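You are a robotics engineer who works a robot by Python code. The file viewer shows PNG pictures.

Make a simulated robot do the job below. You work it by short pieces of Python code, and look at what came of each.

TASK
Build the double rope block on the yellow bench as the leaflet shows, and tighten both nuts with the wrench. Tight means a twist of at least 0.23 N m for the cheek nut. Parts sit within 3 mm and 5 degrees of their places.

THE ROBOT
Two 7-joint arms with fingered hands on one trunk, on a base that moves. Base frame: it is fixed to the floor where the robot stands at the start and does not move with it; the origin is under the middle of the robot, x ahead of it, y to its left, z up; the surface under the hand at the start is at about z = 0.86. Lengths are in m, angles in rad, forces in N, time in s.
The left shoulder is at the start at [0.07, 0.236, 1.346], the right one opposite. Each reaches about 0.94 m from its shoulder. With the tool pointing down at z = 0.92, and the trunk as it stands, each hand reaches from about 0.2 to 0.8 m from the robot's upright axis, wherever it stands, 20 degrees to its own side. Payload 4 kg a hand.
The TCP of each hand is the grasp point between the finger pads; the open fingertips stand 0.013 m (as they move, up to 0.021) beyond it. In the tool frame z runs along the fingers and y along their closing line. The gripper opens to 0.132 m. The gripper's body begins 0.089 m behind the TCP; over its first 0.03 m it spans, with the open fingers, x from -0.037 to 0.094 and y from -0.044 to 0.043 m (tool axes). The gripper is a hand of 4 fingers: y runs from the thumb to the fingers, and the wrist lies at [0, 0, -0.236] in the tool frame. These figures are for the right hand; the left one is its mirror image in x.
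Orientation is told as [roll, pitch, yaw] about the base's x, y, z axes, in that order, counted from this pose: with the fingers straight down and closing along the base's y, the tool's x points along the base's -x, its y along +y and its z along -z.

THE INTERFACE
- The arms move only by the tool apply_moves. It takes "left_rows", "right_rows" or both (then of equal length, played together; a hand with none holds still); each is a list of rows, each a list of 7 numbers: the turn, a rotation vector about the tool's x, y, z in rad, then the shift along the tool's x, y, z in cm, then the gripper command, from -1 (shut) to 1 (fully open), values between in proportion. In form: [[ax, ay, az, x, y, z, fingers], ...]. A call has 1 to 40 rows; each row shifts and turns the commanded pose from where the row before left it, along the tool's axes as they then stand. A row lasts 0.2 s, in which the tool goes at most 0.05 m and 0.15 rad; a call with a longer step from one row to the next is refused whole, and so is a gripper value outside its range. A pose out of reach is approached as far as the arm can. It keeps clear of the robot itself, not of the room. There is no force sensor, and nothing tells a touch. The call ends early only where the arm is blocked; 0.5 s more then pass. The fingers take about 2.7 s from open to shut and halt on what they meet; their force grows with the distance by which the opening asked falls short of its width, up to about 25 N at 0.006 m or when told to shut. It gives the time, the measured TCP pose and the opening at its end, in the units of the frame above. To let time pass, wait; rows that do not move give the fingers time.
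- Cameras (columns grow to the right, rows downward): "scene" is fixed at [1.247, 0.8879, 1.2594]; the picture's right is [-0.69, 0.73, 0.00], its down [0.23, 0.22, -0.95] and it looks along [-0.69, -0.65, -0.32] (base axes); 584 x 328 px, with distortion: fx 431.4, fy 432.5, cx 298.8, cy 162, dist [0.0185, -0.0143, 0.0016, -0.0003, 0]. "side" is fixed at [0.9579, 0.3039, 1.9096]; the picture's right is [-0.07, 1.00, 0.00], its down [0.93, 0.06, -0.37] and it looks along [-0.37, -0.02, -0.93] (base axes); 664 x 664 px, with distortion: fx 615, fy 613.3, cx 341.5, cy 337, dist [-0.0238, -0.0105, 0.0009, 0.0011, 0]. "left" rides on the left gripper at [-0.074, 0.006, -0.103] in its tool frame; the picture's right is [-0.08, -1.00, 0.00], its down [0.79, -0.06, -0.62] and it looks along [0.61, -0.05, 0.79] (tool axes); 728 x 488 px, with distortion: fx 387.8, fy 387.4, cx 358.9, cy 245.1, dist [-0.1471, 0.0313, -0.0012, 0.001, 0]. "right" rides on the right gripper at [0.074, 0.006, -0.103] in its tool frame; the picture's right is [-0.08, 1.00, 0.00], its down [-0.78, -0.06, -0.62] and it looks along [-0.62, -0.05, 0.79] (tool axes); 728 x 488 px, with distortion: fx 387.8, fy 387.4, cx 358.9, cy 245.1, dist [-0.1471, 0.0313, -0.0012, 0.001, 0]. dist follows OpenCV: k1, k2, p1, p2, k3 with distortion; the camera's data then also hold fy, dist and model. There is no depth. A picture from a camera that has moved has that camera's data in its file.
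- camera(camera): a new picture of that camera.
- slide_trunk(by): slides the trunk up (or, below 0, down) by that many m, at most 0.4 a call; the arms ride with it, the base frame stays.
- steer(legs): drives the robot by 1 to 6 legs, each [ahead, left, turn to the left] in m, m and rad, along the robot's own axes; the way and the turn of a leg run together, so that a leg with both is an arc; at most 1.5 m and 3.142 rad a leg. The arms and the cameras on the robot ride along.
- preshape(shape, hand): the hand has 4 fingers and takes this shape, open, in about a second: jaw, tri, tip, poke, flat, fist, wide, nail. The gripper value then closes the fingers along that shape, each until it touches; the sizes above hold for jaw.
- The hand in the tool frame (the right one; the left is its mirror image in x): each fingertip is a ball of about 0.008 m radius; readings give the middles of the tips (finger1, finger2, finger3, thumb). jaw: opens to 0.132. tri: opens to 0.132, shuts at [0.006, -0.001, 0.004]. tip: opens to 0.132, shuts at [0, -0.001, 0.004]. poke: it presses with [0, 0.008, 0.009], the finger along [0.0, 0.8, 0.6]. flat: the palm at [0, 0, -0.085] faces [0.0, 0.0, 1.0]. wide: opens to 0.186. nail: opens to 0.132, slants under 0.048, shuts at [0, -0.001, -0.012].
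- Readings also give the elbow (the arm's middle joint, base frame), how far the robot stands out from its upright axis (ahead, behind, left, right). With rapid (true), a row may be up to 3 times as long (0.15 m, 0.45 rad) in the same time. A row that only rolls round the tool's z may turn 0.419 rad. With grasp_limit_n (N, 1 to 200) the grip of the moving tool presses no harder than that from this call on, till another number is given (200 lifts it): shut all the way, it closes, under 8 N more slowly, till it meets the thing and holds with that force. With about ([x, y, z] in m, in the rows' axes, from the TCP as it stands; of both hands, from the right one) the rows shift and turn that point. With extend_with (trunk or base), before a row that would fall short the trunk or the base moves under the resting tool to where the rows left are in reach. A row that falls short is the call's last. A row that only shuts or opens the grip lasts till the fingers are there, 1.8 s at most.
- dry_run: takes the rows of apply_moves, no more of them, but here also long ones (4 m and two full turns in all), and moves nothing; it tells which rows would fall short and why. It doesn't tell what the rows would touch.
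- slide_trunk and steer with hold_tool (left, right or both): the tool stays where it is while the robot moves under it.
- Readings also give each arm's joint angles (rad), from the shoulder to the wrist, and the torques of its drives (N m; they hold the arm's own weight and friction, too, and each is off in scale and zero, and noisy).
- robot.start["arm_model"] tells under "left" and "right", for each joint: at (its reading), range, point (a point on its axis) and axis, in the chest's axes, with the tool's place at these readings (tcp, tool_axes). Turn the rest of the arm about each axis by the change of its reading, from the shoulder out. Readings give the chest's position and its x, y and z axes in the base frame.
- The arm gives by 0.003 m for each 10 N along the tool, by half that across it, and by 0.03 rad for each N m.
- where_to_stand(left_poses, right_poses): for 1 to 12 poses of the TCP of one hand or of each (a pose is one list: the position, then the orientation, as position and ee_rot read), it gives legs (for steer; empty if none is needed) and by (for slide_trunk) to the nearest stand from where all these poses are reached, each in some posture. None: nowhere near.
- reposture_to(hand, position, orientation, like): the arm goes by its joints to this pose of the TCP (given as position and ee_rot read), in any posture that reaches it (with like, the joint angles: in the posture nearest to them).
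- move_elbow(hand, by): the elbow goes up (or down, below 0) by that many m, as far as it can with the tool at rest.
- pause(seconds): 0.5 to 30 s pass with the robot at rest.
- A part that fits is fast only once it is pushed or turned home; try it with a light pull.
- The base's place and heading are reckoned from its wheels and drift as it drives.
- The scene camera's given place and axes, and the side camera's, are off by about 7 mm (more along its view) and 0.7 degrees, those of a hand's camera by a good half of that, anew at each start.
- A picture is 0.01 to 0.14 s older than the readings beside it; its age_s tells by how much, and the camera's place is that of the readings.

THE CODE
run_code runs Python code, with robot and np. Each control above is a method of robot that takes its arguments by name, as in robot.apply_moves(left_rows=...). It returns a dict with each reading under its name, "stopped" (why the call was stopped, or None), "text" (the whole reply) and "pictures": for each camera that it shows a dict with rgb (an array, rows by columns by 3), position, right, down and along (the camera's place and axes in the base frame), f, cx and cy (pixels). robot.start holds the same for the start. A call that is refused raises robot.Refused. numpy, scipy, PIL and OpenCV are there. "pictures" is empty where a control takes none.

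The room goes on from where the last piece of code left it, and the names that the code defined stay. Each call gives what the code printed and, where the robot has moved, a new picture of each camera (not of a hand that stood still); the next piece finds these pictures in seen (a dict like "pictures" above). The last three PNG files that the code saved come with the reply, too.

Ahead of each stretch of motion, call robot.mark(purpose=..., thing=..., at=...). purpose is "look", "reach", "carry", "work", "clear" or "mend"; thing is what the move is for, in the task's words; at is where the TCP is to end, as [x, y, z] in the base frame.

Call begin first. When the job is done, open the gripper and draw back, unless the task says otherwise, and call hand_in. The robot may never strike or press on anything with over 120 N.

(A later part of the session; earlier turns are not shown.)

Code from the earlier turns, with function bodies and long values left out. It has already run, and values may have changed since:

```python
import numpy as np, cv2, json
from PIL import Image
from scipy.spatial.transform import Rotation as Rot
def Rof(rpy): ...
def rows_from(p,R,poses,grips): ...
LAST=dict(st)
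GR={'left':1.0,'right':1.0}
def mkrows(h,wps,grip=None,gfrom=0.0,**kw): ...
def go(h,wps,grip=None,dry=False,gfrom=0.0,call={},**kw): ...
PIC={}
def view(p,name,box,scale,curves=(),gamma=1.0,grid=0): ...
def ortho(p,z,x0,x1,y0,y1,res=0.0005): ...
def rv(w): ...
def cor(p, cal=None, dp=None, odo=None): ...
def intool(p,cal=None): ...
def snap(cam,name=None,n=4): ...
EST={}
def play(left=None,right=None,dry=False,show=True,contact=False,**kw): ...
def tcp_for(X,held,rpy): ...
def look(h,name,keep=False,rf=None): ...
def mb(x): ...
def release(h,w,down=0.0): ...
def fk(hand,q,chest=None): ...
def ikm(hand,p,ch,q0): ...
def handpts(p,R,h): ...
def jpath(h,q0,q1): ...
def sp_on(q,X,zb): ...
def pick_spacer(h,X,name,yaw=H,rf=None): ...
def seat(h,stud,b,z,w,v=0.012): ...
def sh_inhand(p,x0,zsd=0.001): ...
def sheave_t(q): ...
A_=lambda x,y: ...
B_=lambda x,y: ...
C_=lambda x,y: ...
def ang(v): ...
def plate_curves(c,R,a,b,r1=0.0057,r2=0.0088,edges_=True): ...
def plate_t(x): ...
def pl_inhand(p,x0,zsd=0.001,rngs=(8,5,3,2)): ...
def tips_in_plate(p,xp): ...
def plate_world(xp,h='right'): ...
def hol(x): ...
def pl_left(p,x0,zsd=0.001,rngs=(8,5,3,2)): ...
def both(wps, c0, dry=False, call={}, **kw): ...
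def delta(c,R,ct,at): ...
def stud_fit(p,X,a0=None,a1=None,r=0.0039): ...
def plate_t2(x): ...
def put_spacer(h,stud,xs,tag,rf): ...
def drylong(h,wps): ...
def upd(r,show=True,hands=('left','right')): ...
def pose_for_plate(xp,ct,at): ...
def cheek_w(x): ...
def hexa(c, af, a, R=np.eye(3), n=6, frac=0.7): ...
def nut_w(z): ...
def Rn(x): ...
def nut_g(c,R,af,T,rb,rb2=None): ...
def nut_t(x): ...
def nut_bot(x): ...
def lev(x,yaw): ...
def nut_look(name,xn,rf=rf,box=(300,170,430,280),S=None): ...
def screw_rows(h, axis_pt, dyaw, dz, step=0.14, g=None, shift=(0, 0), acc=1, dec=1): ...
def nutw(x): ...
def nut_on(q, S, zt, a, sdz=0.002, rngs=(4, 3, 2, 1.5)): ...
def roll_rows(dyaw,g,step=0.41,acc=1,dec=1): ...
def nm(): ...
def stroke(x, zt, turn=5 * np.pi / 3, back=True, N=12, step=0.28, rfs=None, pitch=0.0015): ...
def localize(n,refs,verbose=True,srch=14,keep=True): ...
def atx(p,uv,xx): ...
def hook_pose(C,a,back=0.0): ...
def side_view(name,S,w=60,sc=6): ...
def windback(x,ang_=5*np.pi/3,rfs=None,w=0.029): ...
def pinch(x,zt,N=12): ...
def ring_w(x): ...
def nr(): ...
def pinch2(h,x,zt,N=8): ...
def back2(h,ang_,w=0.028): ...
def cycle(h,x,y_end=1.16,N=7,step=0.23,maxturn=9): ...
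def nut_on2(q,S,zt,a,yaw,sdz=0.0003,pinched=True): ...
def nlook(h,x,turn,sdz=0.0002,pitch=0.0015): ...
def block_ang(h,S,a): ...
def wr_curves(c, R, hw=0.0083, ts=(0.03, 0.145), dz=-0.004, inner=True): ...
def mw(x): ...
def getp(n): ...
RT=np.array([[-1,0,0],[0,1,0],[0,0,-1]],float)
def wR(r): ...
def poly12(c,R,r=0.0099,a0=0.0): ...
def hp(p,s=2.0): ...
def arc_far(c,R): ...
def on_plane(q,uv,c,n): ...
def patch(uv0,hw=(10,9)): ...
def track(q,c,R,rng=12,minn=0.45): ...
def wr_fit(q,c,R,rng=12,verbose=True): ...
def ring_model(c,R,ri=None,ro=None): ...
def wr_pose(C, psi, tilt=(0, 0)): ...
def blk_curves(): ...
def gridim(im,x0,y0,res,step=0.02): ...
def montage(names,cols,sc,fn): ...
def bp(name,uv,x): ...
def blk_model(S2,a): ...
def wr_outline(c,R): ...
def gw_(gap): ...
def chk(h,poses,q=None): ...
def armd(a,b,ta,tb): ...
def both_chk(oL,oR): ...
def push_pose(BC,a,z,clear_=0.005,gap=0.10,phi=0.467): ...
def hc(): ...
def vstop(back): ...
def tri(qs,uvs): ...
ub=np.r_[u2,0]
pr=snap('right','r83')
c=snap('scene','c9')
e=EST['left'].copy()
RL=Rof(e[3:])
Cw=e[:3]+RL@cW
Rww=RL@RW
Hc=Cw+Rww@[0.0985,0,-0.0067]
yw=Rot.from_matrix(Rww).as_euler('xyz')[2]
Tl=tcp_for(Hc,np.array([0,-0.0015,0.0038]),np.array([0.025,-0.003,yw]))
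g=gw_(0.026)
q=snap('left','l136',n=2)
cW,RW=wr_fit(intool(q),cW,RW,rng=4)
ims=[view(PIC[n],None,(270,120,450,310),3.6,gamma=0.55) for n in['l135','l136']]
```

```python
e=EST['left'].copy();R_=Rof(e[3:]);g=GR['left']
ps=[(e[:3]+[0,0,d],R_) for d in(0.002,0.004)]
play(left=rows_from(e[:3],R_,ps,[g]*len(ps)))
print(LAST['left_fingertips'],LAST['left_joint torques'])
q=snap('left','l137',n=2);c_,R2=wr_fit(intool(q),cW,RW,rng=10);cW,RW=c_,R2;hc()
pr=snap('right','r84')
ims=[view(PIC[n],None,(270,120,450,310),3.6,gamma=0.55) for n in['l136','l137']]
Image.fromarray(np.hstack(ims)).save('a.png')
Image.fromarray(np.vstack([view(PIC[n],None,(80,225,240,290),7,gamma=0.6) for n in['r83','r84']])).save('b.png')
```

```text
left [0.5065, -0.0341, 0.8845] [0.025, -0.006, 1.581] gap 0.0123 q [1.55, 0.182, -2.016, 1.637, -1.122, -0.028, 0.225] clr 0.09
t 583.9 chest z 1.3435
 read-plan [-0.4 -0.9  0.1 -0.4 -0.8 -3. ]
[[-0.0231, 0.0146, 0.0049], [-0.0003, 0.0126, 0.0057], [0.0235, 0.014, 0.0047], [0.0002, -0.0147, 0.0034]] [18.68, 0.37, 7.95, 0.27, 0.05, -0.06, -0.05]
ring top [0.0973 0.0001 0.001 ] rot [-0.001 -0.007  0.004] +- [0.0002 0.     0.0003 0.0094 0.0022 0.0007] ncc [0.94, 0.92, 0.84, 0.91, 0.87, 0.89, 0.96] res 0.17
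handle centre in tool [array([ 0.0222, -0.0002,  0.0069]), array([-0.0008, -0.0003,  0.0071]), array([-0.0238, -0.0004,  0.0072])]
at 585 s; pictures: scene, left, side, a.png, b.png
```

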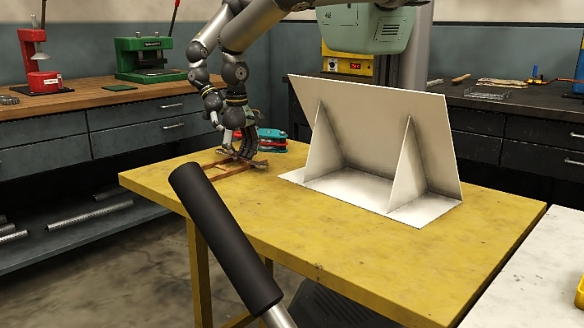

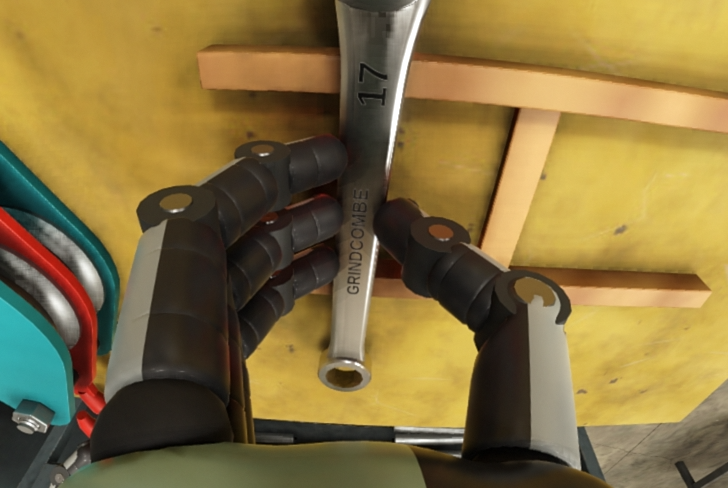

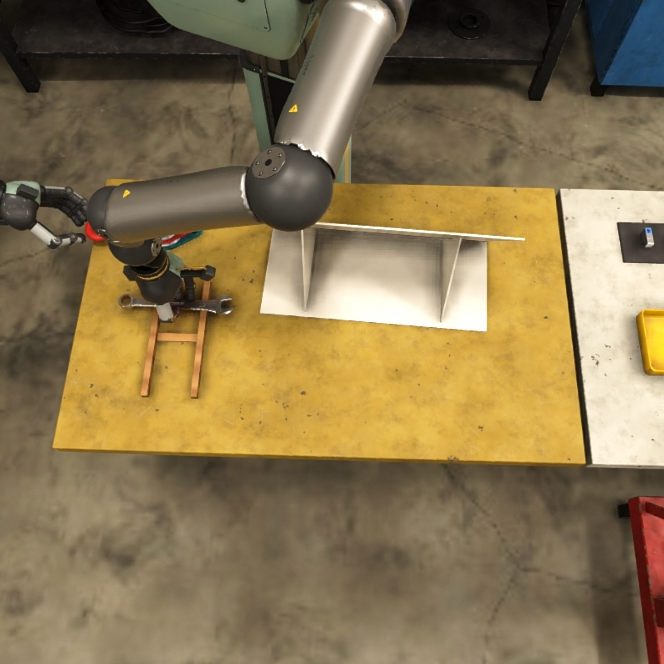

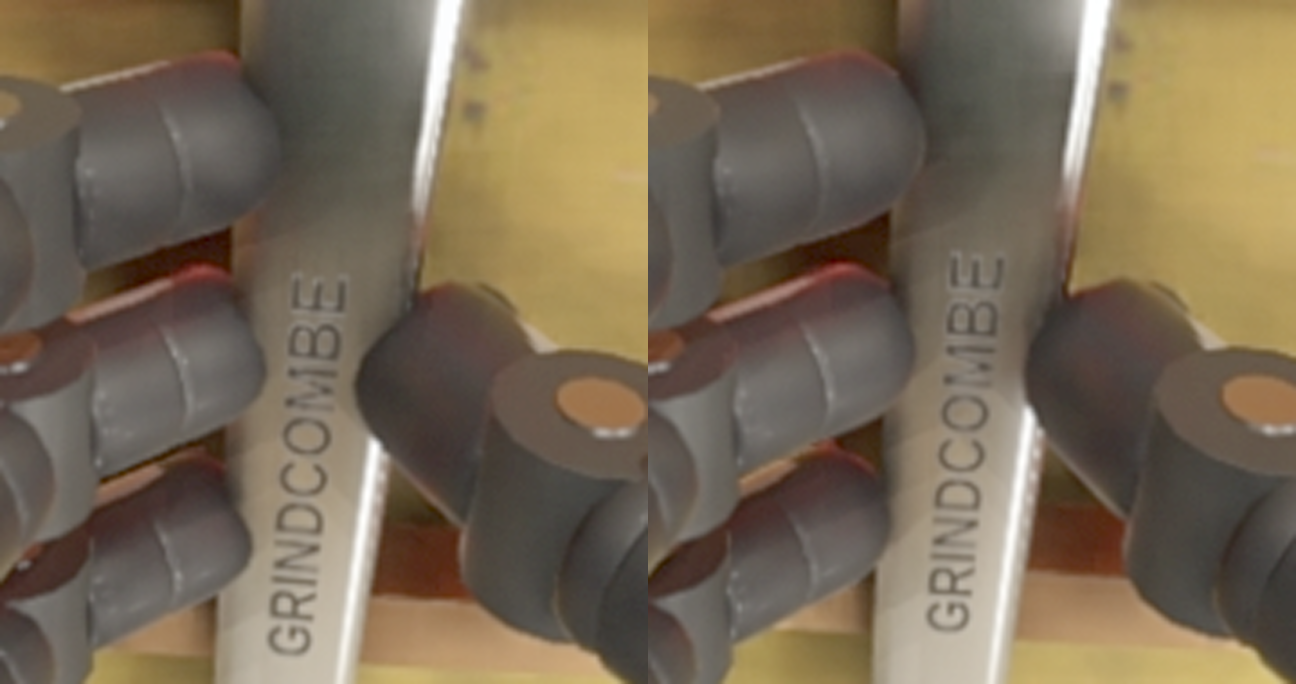

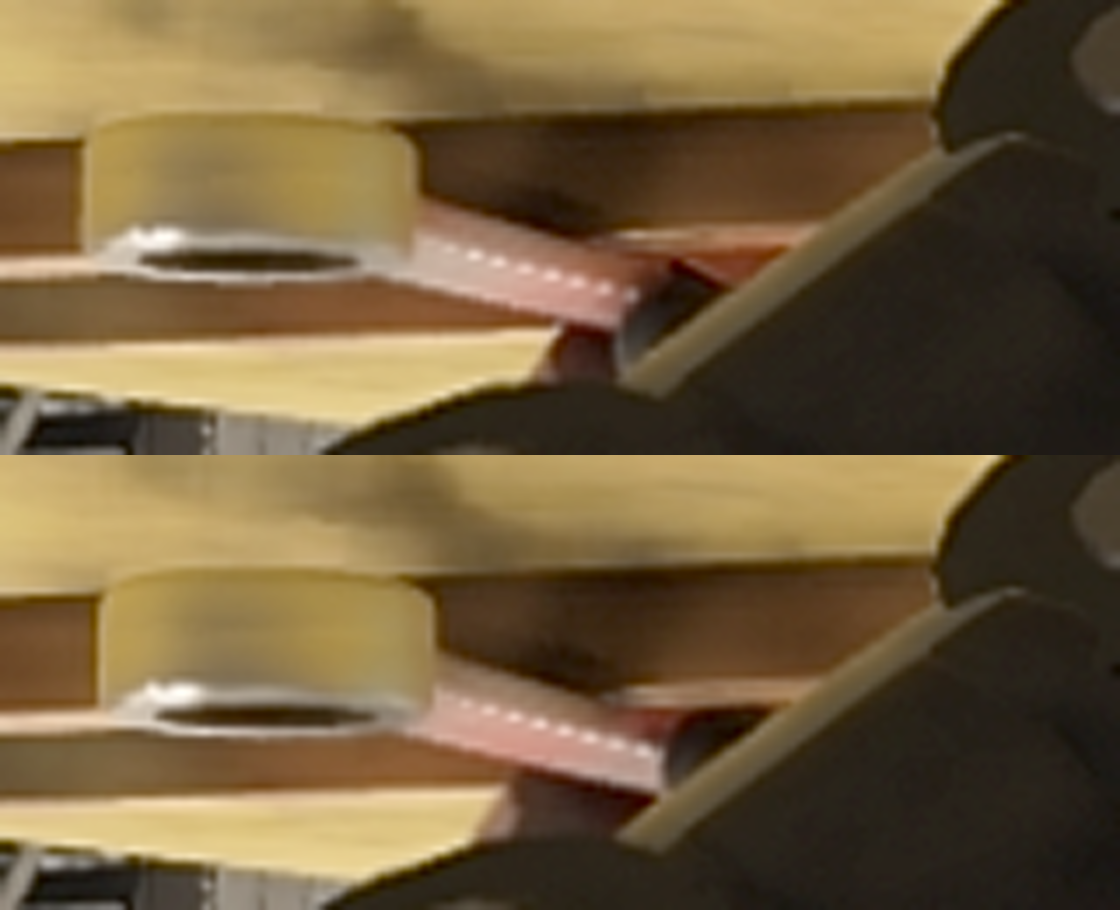

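```python
e=EST['left'].copy();RL=Rof(e[3:]);Cw=e[:3]+RL@cW;Rww=RL@RW;Hc=Cw+Rww@[0.0985,0,-0.0067];yw=Rot.from_matrix(Rww).as_euler('xyz')[2]
Tl=tcp_for(Hc,np.array([0,-0.0012,0.0040]),np.array([0.02,-0.003,yw]));print(Tl)
g=gw_(0.024)
play(left=[[0.]*6+[g]],show=False)
go('left',[Tl],v=0.0035,acc=0,dec=0,call=dict(show=False))
q=snap('left','l138',n=2);cW,RW=wr_fit(intool(q),Rof(Tl[3:]).T@(Cw-Tl[:3]),Rof(Tl[3:]).T@Rww,rng=6);hc();print(LAST['left_fingertips'])
play(left=[[0.]*6+[-1.0]],grasp_limit_n=3)
print(LAST['left_fingertips'],LAST['left_joint torques'])
q=snap('left','l139',n=1)
upd(robot.pause(seconds=1.0),show=False);print(LAST['t'],LAST['left_finger_gap'],LAST['left_fingertips'],LAST['left_joint torques'])
q2=snap('left','l140',n=1)
cW,RW=wr_fit(intool(q),cW,RW,rng=4);hc();cW,RW=wr_fit(intool(q2),cW,RW,rng=4);hc()
ims=[view(PIC[n],None,(270,120,450,310),3.6,gamma=0.55) for n in['l139','l140']]
Image.fromarray(np.hstack(ims)).save('a.png')
```

```text
[ 0.5066 -0.0311  0.8814  0.02   -0.003   1.581 ]
ring top [ 0.0997 -0.0006 -0.0022] rot [ 0.057 -0.008  0.004] +- [0.0002 0.     0.0003 0.0093 0.0022 0.0007] ncc [0.94, 0.92, 0.8, 0.88, 0.89, 0.89, 0.96] res 0.25
handle centre in tool [array([ 0.0247, -0.0013,  0.0036]), array([ 0.0017, -0.0014,  0.0037]), array([-0.0213, -0.0015,  0.0038])]
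[[-0.0237, 0.0189, 0.0046], [-0.0006, 0.0207, 0.0053], [0.0228, 0.02, 0.0052], [-0.0003, -0.0211, 0.0038]]
left [0.5053, -0.0302, 0.8799] [0.024, -0.007, 1.585] gap 0.0166 q [1.545, 0.187, -2.019, 1.644, -1.119, -0.035, 0.225] clr 0.087
t 588.0 chest z 1.3435
 read-plan [-0.4  1.2 -0.8  2.4 -3.2  4.8]
[[-0.0231, 0.0117, 0.0049], [-0.0002, 0.0132, 0.0047], [0.0234, 0.0122, 0.0053], [-0.0003, -0.0211, 0.0038]] [19.59, 0.54, 8.54, 0.17, -0.05, -0.1, -0.1]
589.0 0.013 [[-0.0227, 0.0083, 0.0046], [0.0, 0.0106, 0.0048], [0.0234, 0.0097, 0.0042], [-0.0005, -0.02, 0.0031]] [19.32, 0.3, 8.38, 0.48, 0.03, -0.16, -0.08]
ring top [ 0.0995 -0.0028 -0.0019] rot [ 0.057 -0.008  0.009] +- [0.0002 0.0001 0.0003 0.009  0.0022 0.0007] ncc [0.95, 0.92, 0.78, 0.88, 0.87, 0.89, 0.96] res 0.15
handle centre in tool [array([ 0.0245, -0.0038,  0.0038]), array([ 0.0015, -0.004 ,  0.0039]), array([-0.0215, -0.0042,  0.004 ])]
ring top [ 0.0996 -0.0047 -0.0022] rot [ 0.058 -0.006  0.005] +- [0.0002 0.0001 0.0003 0.0091 0.0021 0.0007] ncc [0.95, 0.92, 0.78, 0.88, 0.88, 0.88, 0.96] res 0.14
handle centre in tool [array([ 0.0246, -0.0055,  0.0037]), array([ 0.0016, -0.0056,  0.0038]), array([-0.0214, -0.0057,  0.004 ])]
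at 589 s; pictures: scene, left, side, a.png
```

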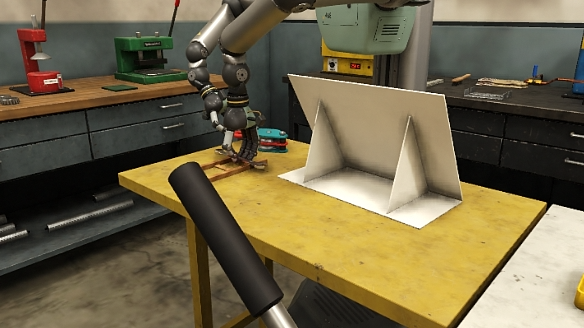

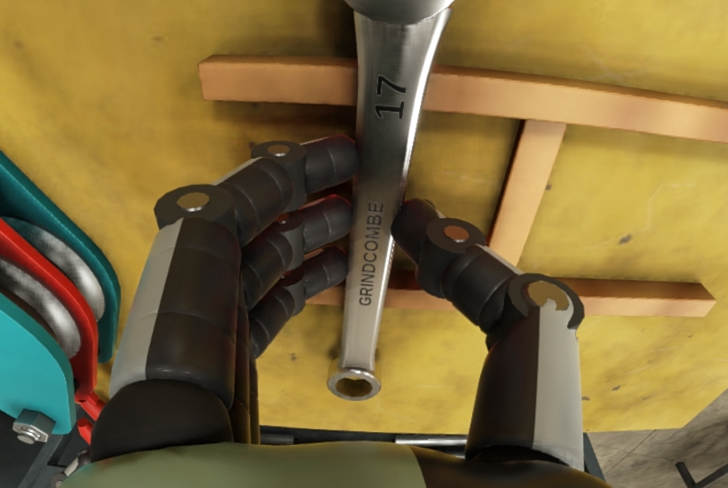

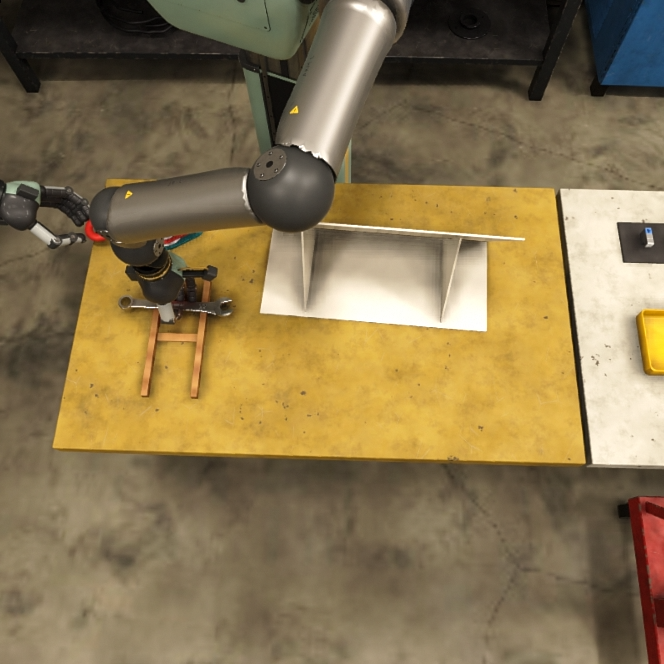

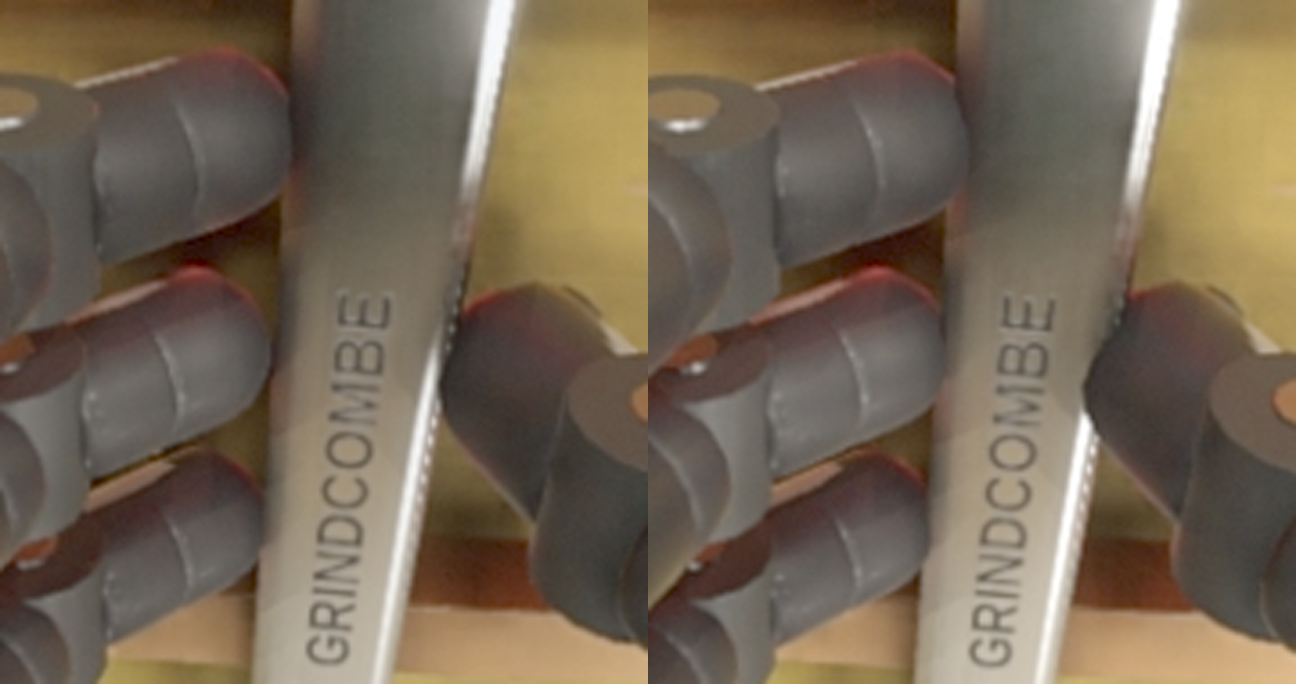

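```python
e=EST['left'].copy();R_=Rof(e[3:])
ps=[(e[:3]+[0,0,d],R_) for d in(0.0015,0.0035,0.005)]
play(left=rows_from(e[:3],R_,ps,[-1.0]*len(ps)))
hist=[]
q=snap('left','l141_0',n=1);hist.append((LAST['t'],LAST['left_finger_gap'],LAST['left_fingertips'],q))
tp=np.array(LAST['left_fingertips'])
if tp[1,1]-tp[3,1]>0.027:
    upd(robot.pause(seconds=2.5),show=False);q=snap('left','l141_1',n=1);hist.append((LAST['t'],LAST['left_finger_gap'],LAST['left_fingertips'],q))
for t,g_,tp,q in hist:
    print(t,g_,tp);cW,RW=wr_fit(intool(q),cW,RW,rng=10);hc()
ims=[view(h_[3],None,(270,120,450,310),3.6,gamma=0.55) for h_ in hist]
Image.fromarray(np.hstack(ims)).save('a.png')
```

```text
left [0.5068, -0.0308, 0.8852] [0.024, -0.007, 1.585] gap 0.01 q [1.552, 0.188, -2.012, 1.649, -1.126, -0.031, 0.229] clr 0.09
t 590.1 chest z 1.3435
 read-plan [ 1.3  0.1 -0.2  1.4 -1.9  2.9]
590.1 0.01 [[-0.0229, 0.0069, 0.0046], [0.0002, 0.0084, 0.0054], [0.0233, 0.0084, 0.0049], [0.0, -0.018, 0.0025]]
ring top [ 0.0989 -0.0039  0.0026] rot [ 0.056 -0.007  0.009] +- [0.0002 0.0001 0.0003 0.0097 0.0023 0.0007] ncc [0.95, 0.93, 0.78, 0.83, 0.85, 0.88, 0.96] res 0.18
handle centre in tool [array([ 0.0239, -0.0049,  0.0084]), array([ 0.0009, -0.0051,  0.0085]), array([-0.0221, -0.0053,  0.0087])]
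at 590 s; pictures: scene, left, side, a.png
```

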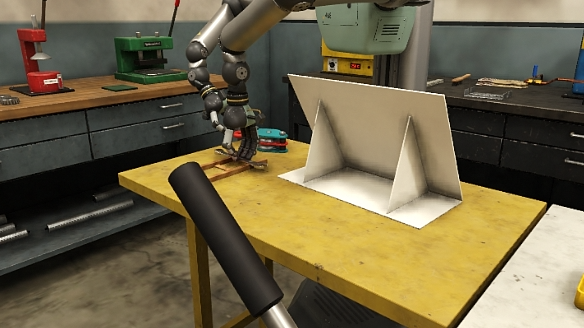

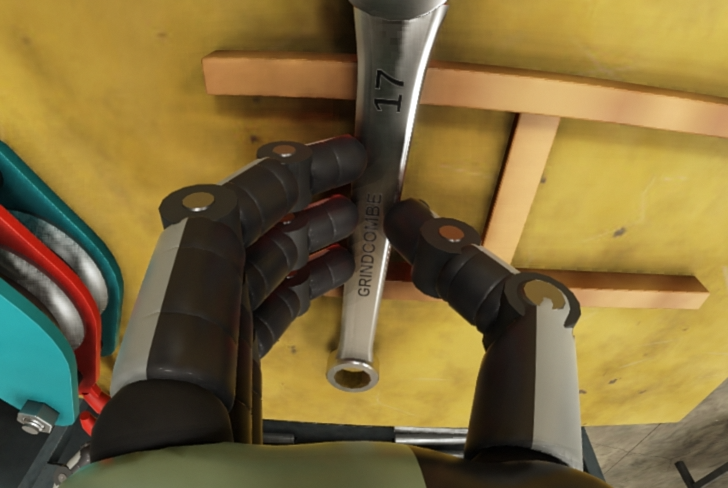

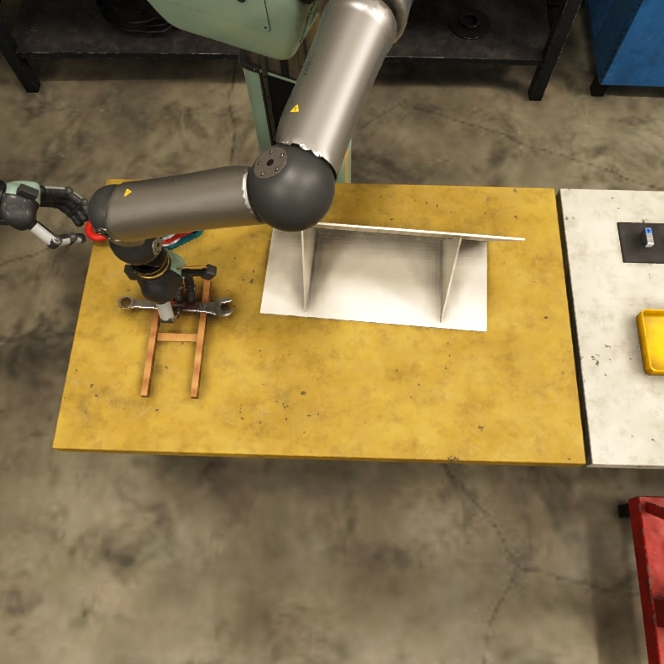

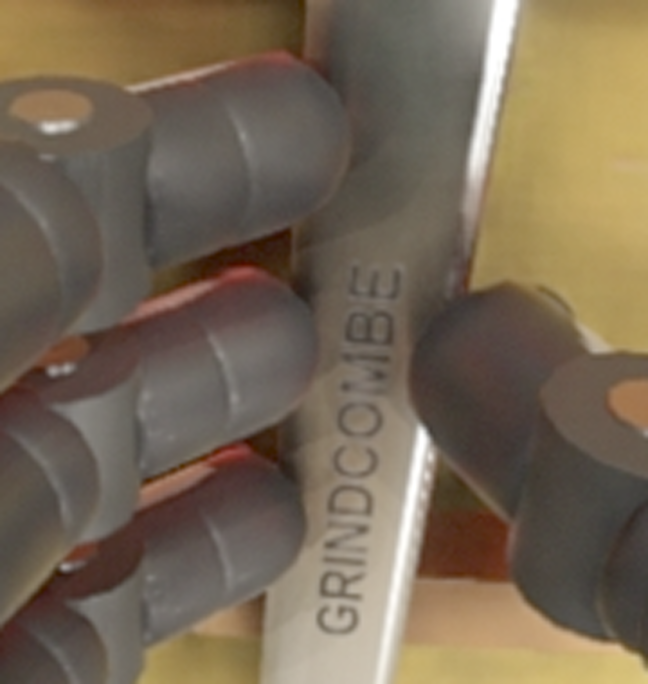

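```python
e=EST['left'].copy();RL=Rof(e[3:]);Cw=e[:3]+RL@cW;Rww=RL@RW;Hc=Cw+Rww@[0.0985,0,-0.0067];yw=Rot.from_matrix(Rww).as_euler('xyz')[2]
Tl=tcp_for(Hc,np.array([0,-0.0018,0.0037]),np.array([0.02,-0.003,yw]));print(Tl)
g=gw_(0.027)
play(left=[[0.]*6+[g]],grasp_limit_n=15,show=False)
go('left',[Tl],v=0.0035,acc=0,dec=0,call=dict(show=False))
q=snap('left','l142',n=1);cW,RW=wr_fit(intool(q),Rof(Tl[3:]).T@(Cw-Tl[:3]),Rof(Tl[3:]).T@Rww,rng=6);hc();print(LAST['left_fingertips'])
play(left=[[0.]*6+[-1.0]]*2,grasp_limit_n=15)
print(LAST['left_fingertips'],LAST['left_joint torques'])
q=snap('left','l143',n=1)
upd(robot.pause(seconds=1.5),show=False);print(LAST['t'],LAST['left_finger_gap'],LAST['left_fingertips'],LAST['left_joint torques'])
q2=snap('left','l144',n=1)
cW,RW=wr_fit(intool(q),cW,RW,rng=4);hc();cW,RW=wr_fit(intool(q2),cW,RW,rng=6);hc()
ims=[view(PIC[n],None,(270,120,450,310),3.6,gamma=0.55) for n in['l143','l144']]
Image.fromarray(np.hstack(ims)).save('a.png')
```

```text
[ 0.5101 -0.03    0.8804  0.02   -0.003   1.5769]
ring top [ 0.0983 -0.0012 -0.0023] rot [ 0.052 -0.012  0.004] +- [0.0002 0.     0.0003 0.0089 0.0021 0.0007] ncc [0.95, 0.95, 0.82, 0.9, 0.9, 0.89, 0.97] res 0.39
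handle centre in tool [array([ 0.0232, -0.0018,  0.0032]), array([ 0.0002, -0.0019,  0.0032]), array([-0.0228, -0.002 ,  0.0032])]
[[-0.0229, 0.0213, 0.0051], [0.0006, 0.0208, 0.0044], [0.0235, 0.0219, 0.0049], [0.0, -0.024, 0.0042]]
left [0.5094, -0.0328, 0.8806] [0.018, -0.001, 1.573] gap 0.0119 q [1.545, 0.188, -2.019, 1.641, -1.115, -0.04, 0.211] clr 0.087
t 593.7 chest z 1.3435
 read-plan [ 0.2 -1.   0.5 -2.4  1.2 -0.7]
[[-0.023, 0.0124, 0.0035], [0.0002, 0.0108, 0.0048], [0.0218, 0.0093, 0.0048], [0.0003, -0.0127, 0.0016]] [18.13, 0.18, 7.82, 0.63, 0.04, 0.26, -0.1]
595.3 0.0085 [[-0.0227, 0.0109, 0.0049], [0.0008, 0.0093, 0.0058], [0.0227, 0.0085, 0.0047], [0.0, -0.0095, -0.0001]] [16.1, 0.51, 5.74, 0.72, 0.07, 0.0, -0.03]
ring top [ 0.0983 -0.0023 -0.0011] rot [ 0.057 -0.014 -0.016] +- [0.0002 0.     0.0003 0.0089 0.0021 0.0007] ncc [0.93, 0.93, 0.81, 0.78, 0.88, 0.89, 0.96] res 0.37
handle centre in tool [array([ 0.0232, -0.0014,  0.0043]), array([ 0.0003, -0.0011,  0.0043]), array([-0.0227, -0.0007,  0.0043])]
ring top [ 0.098  -0.0049  0.0015] rot [-0.03  -0.012 -0.029] +- [0.0002 0.0001 0.0003 0.0091 0.0022 0.0007] ncc [0.94, 0.92, 0.78, 0.52, 0.62, 0.87, 0.96] res 0.11
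handle centre in tool [array([ 0.023 , -0.0025,  0.0069]), array([ 0.    , -0.0019,  0.0069]), array([-0.023 , -0.0012,  0.0069])]
at 595 s; pictures: scene, side, a.png
```

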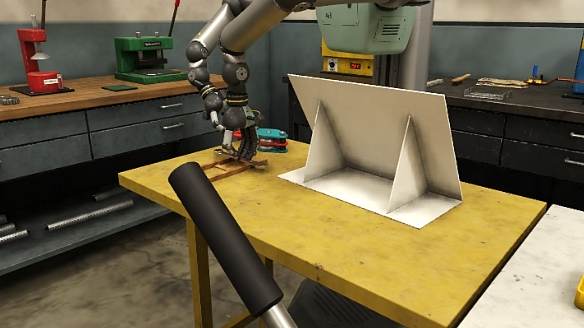

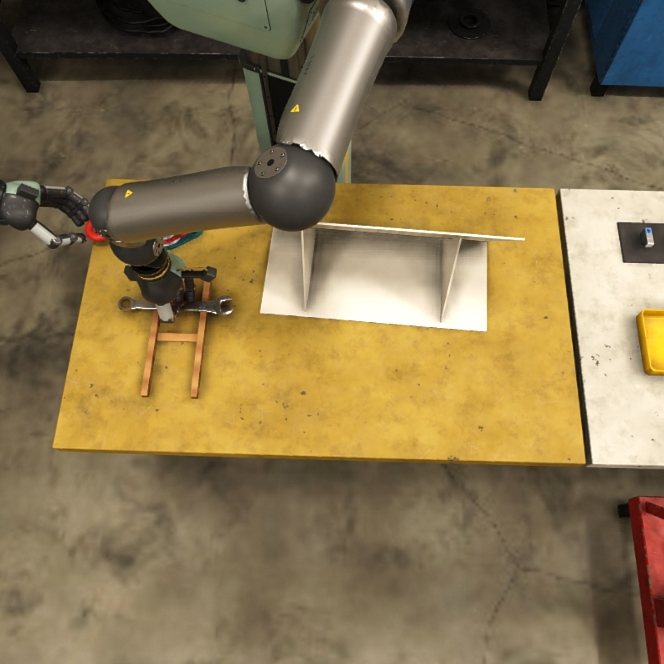

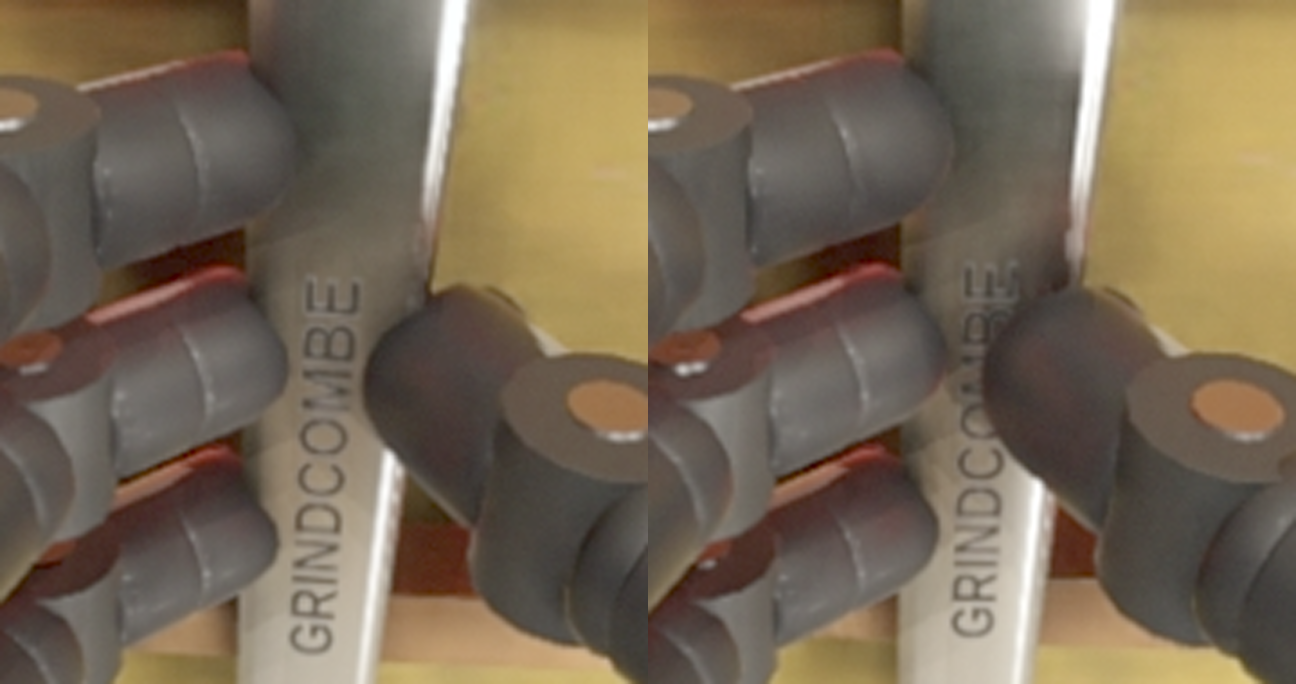

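```python
play(left=[[0.]*6+[gw_(0.03)]],grasp_limit_n=15)
print(LAST['left_fingertips'],LAST['left_joint torques'])
s=snap('side','s9');q=snap('left','l145')
cW,RW=wr_fit(intool(q),cW-[0,0,0.003],rv([0.05,-0.012,-0.02])@RT,rng=10);hc()
a=ortho(cor(PIC['s1']),0.868,0.53,0.61,0.40,0.65,0.00025);b=ortho(cor(PIC['s8']),0.868,0.38,0.46,-0.17,0.08,0.00025);c=ortho(cor(s),0.878,0.47,0.55,-0.165,0.085,0.00025)
w=min(a.shape[1],b.shape[1],c.shape[1]);Image.fromarray(np.vstack([a[:,:w],b[:,:w],c[:,:w]])).save('a.png')
ims=[view(PIC[n],None,(300,0,470,140),3.6,gamma=0.7) for n in['l127','l145']]
Image.fromarray(np.hstack(ims)).save('b.png')
```

```text
left [0.5089, -0.0334, 0.8802] [0.02, -0.001, 1.573] gap 0.0308 q [1.543, 0.188, -2.019, 1.642, -1.114, -0.042, 0.213] clr 0.087
t 596.4 chest z 1.3431
 read-plan [-0.4 -1.2 -0.1  0.6  0.7 -0.4]
[[-0.0225, 0.0227, 0.0047], [0.0001, 0.0231, 0.0057], [0.0235, 0.0225, 0.0049], [0.0004, -0.0253, 0.0036]] [20.11, 0.91, 8.77, 0.58, 0.02, 0.04, -0.11]
ring top [ 0.0987 -0.0034 -0.0022] rot [ 0.053 -0.012 -0.029] +- [0.0002 0.     0.0003 0.009  0.0022 0.0007] ncc [0.93, 0.94, 0.84, 0.92, 0.91, 0.9, 0.96] res 0.22
handle centre in tool [array([ 0.0236, -0.0016,  0.0034]), array([ 0.0007, -0.0009,  0.0034]), array([-0.0223, -0.0002,  0.0034])]
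at 596 s; pictures: scene, left, side, a.png, b.png
```

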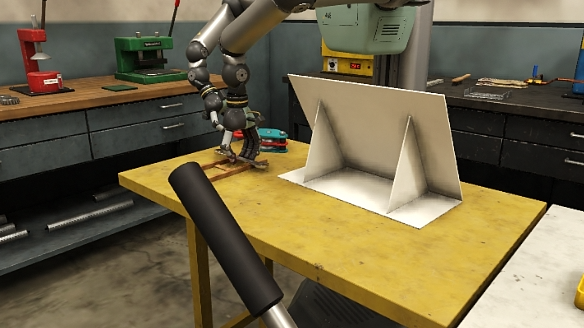

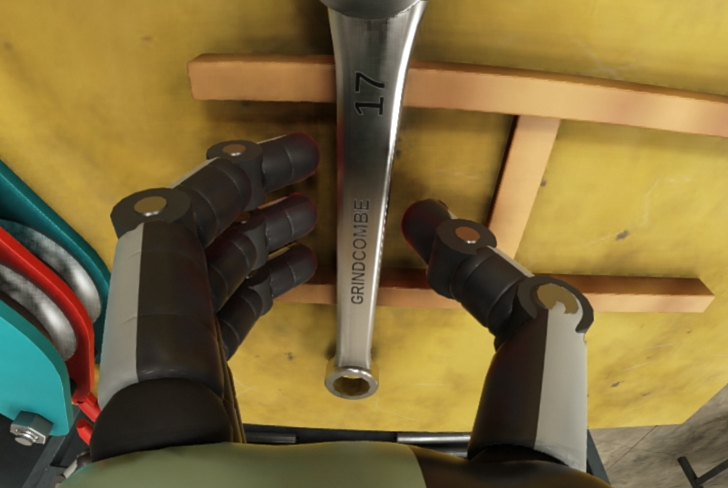

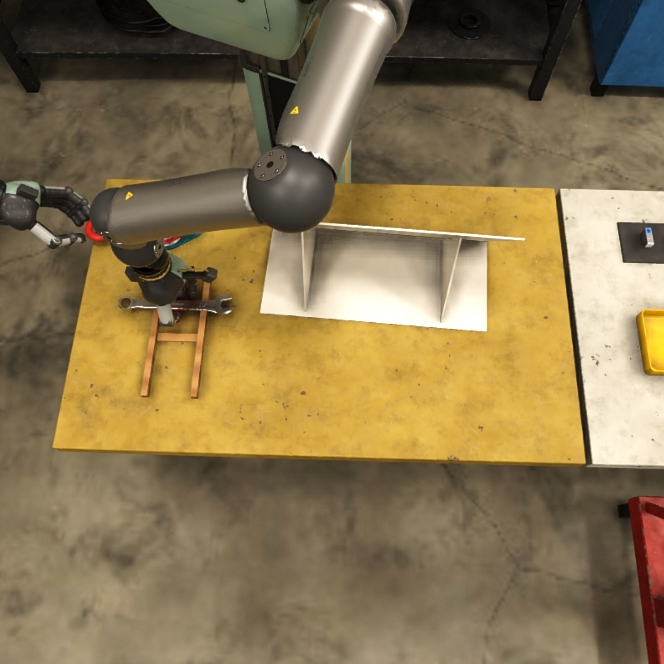

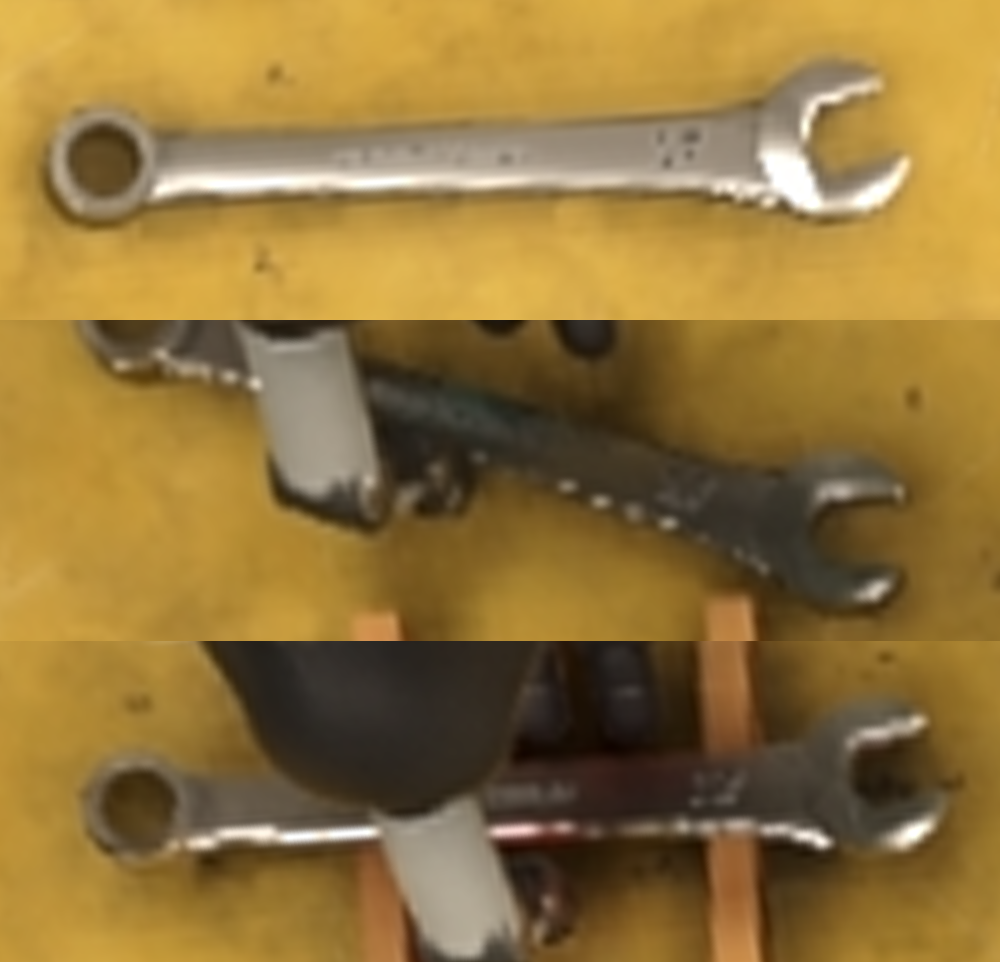

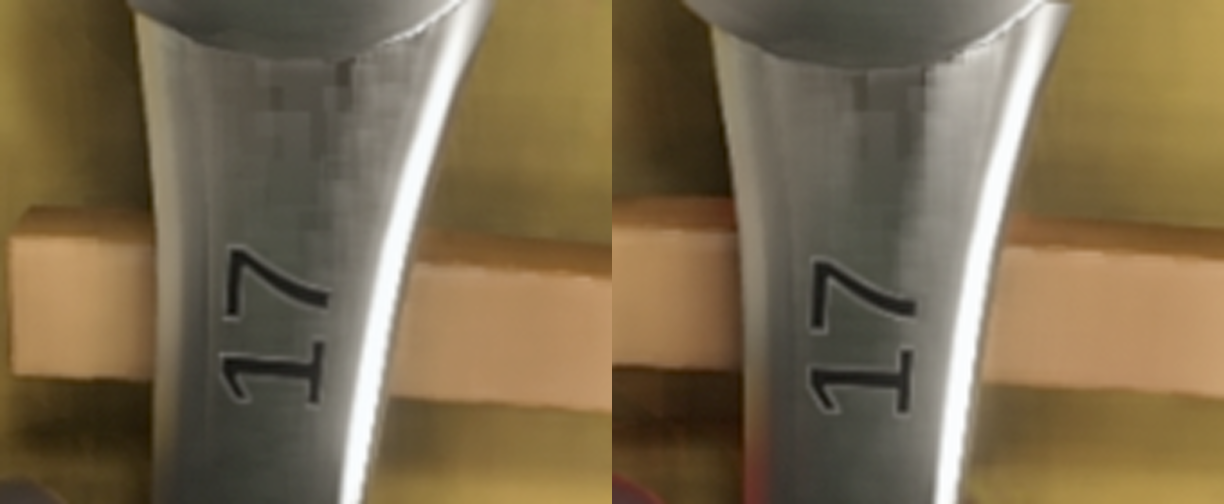

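```python
e=EST['left'].copy();RL=Rof(e[3:]);Cw=e[:3]+RL@cW;Rww=RL@RW;Hc=Cw+Rww@[0.0985,0,-0.0067];yw=Rot.from_matrix(Rww).as_euler('xyz')[2]
Tl=tcp_for(Hc,np.array([0,-0.0018,0.0035]),np.array([0.02,-0.003,yw]));print(Tl)
Tr=EST['right'].copy();Tr[:3]+=-0.005*ub+[0,0,0.003]
play(left=mkrows('left',[Tl+[0,0,0.008,0,0,0]],v=0.005,acc=0,dec=0),right=mkrows('right',[Tr],v=0.004,acc=0,dec=0),show=False)
r=robot.preshape(shape='jaw',hand='left');upd(r,show=False);GR['left']=1.0
play(left=[[0.]*6+[gw_(0.027)]]*2,show=False)
go('left',[Tl],v=0.0045,acc=0,dec=0)
q=snap('left','l146',n=1);cW,RW=wr_fit(intool(q),Rof(Tl[3:]).T@(Cw-Tl[:3]),Rof(Tl[3:]).T@Rww,rng=6);hc();print(LAST['left_fingertips'])
play(left=[[0.]*6+[-1.0]]*2,grasp_limit_n=12)
print(LAST['left_fingertips'],LAST['left_joint torques'])
q=snap('left','l147',n=1)
cW,RW=wr_fit(intool(q),cW,RW,rng=4);hc()
ims=[view(PIC[n],None,(270,120,450,310),3.6,gamma=0.55) for n in['l146','l147']]
Image.fromarray(np.hstack(ims)).save('a.png')
```

```text
[ 0.5091 -0.0317  0.8804  0.02   -0.003   1.605 ]
left [0.5078, -0.0325, 0.8794] [0.021, -0.004, 1.597] gap 0.0272 q [1.539, 0.188, -2.014, 1.639, -1.122, -0.044, 0.236] clr 0.087
t 600.3 chest z 1.3431
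 read-plan [-0.4  0.4 -1.   1.  -1.  -5.3]
ring top [ 0.0984 -0.0016 -0.0022] rot [ 0.054 -0.01  -0.005] +- [0.0002 0.     0.0003 0.0089 0.0021 0.0007] ncc [0.94, 0.94, 0.84, 0.91, 0.9, 0.9, 0.96] res 0.26
handle centre in tool [array([ 0.0233, -0.0016,  0.0034]), array([ 0.0003, -0.0015,  0.0035]), array([-0.0227, -0.0014,  0.0036])]
[[-0.0239, 0.0218, 0.0051], [-0.0001, 0.0217, 0.0052], [0.023, 0.0216, 0.0052], [-0.0001, -0.023, 0.0043]]
left [0.509, -0.0323, 0.8796] [0.021, -0.003, 1.608] gap 0.0136 q [1.538, 0.187, -2.012, 1.634, -1.122, -0.042, 0.241] clr 0.087
t 601.8 chest z 1.3431
 read-plan [ 0.9  0.4 -0.4  0.6  0.4  7.8]
[[-0.0227, 0.014, 0.0054], [-0.0001, 0.0141, 0.0048], [0.0232, 0.0141, 0.005], [0.0005, -0.0174, 0.0029]] [19.95, -0.04, 9.0, 0.81, 0.03, 0.02, -0.05]
ring top [ 0.0985 -0.0007 -0.0034] rot [ 0.049 -0.007 -0.001] +- [0.0002 0.     0.0003 0.0092 0.0021 0.0007] ncc [0.94, 0.94, 0.84, 0.9, 0.89, 0.9, 0.97] res 0.1
handle centre in tool [array([ 0.0235, -0.0009,  0.0025]), array([ 0.0005, -0.0009,  0.0026]), array([-0.0225, -0.0009,  0.0028])]
at 602 s; pictures: scene, right, left, side, a.png
```

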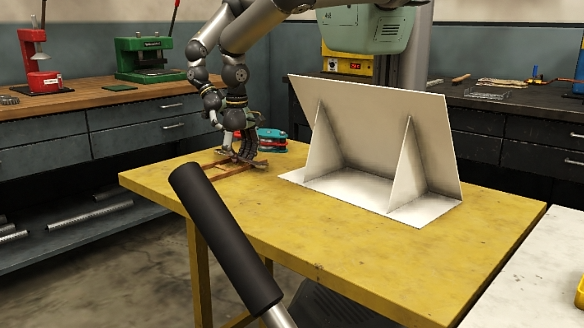

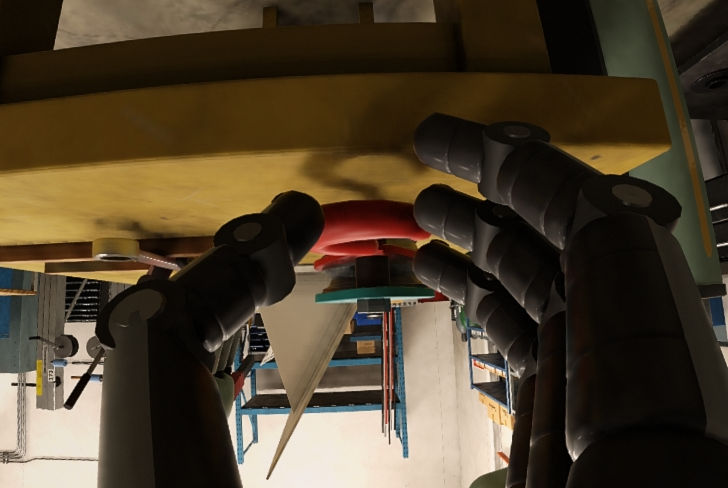

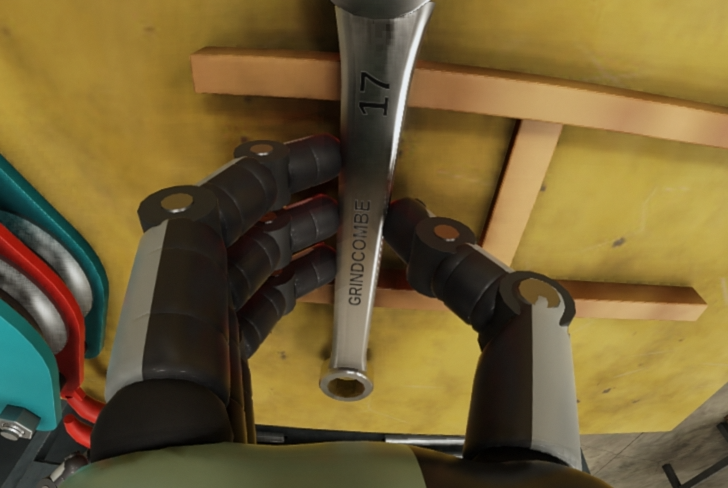

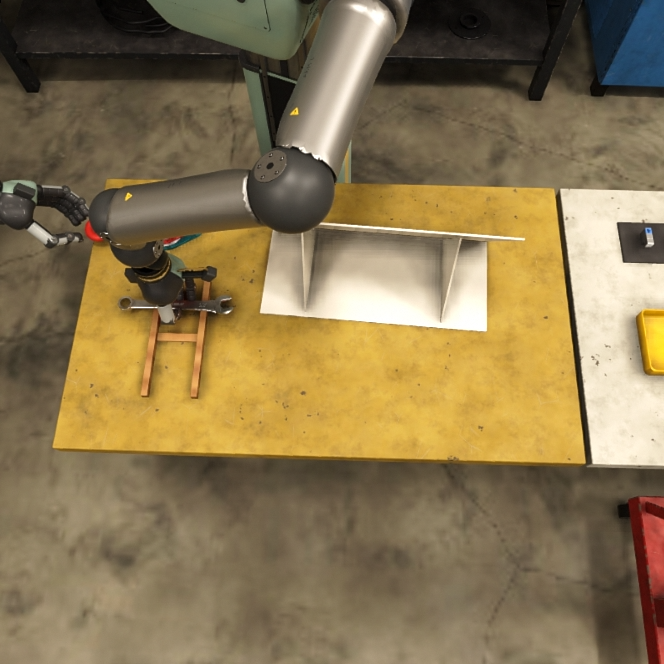

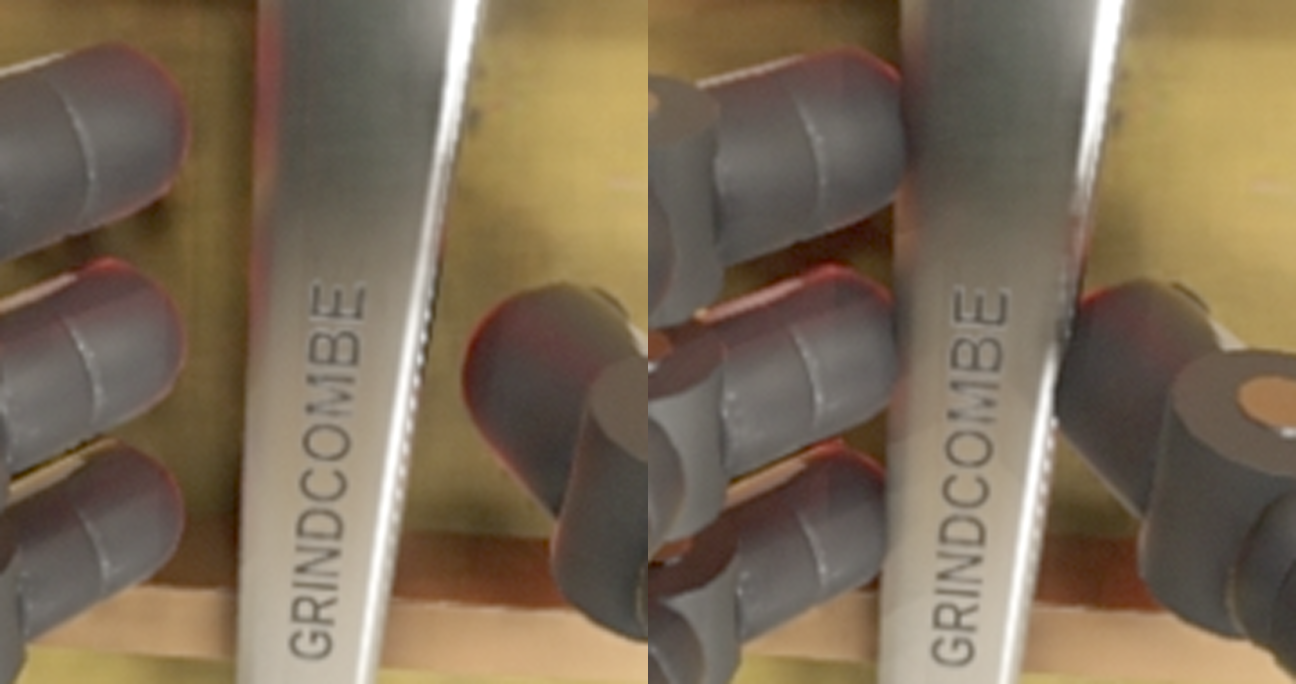

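```python
def mon(name,rng=5):
    global cW,RW
    q=snap('left',name,n=1);print('t',LAST['t'],'gap',LAST['left_finger_gap'],LAST['left_fingertips']);cW,RW=wr_fit(intool(q),cW,RW,rng=rng);hc();return q
e=EST['left'].copy();R_=Rof(e[3:])
ps=[(e[:3]+[0,0,d],R_) for d in(0.0015,0.0035,0.005)]
play(left=rows_from(e[:3],R_,ps,[-1.0]*len(ps)))
qa=snap('left','l148',n=1);A=(LAST['t'],LAST['left_finger_gap'],LAST['left_fingertips'])
upd(robot.pause(seconds=4.0),show=False)
qb=snap('left','l149',n=1);B=(LAST['t'],LAST['left_finger_gap'],LAST['left_fingertips'])
for q_,i_ in((qa,A),(qb,B)):
    print(i_);cW,RW=wr_fit(intool(q_),cW,RW,rng=10);hc()
ims=[view(q_,None,(270,120,450,310),3.6,gamma=0.55) for q_ in(qa,qb)]
Image.fromarray(np.hstack(ims)).save('a.png')
```

```text
left [0.5087, -0.0336, 0.885] [0.021, -0.003, 1.606] gap 0.0136 q [1.546, 0.19, -2.005, 1.646, -1.131, -0.038, 0.248] clr 0.09
t 603.0 chest z 1.3431
 read-plan [ 0.3 -1.   0.2  0.4  0.2  2.7]
(603.0, 0.0136, [[-0.0227, 0.014, 0.0054], [-0.0001, 0.0141, 0.0048], [0.0232, 0.0141, 0.005], [0.0005, -0.0174, 0.0029]])
ring top [ 0.0985 -0.0008 -0.0041] rot [ 0.055  0.001 -0.003] +- [0.0002 0.     0.0003 0.0091 0.0021 0.0007] ncc [0.94, 0.93, 0.85, 0.91, 0.9, 0.9, 0.97] res 0.09
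handle centre in tool [array([ 0.0235, -0.0009,  0.0024]), array([ 0.0005, -0.0009,  0.0027]), array([-0.0225, -0.0008,  0.0031])]
(607.0, 0.0136, [[-0.0227, 0.014, 0.0054], [-0.0001, 0.0141, 0.0048], [0.0232, 0.0141, 0.005], [0.0005, -0.0174, 0.0029]])
ring top [ 0.0985 -0.0008 -0.0041] rot [ 0.052  0.001 -0.003] +- [0.0002 0.     0.0003 0.0092 0.0021 0.0007] ncc [0.94, 0.94, 0.84, 0.91, 0.9, 0.9, 0.97] res 0.1
handle centre in tool [array([ 0.0235, -0.0009,  0.0023]), array([ 0.0005, -0.0009,  0.0026]), array([-0.0225, -0.0008,  0.003 ])]
at 607 s; pictures: scene, left, side, a.png
```

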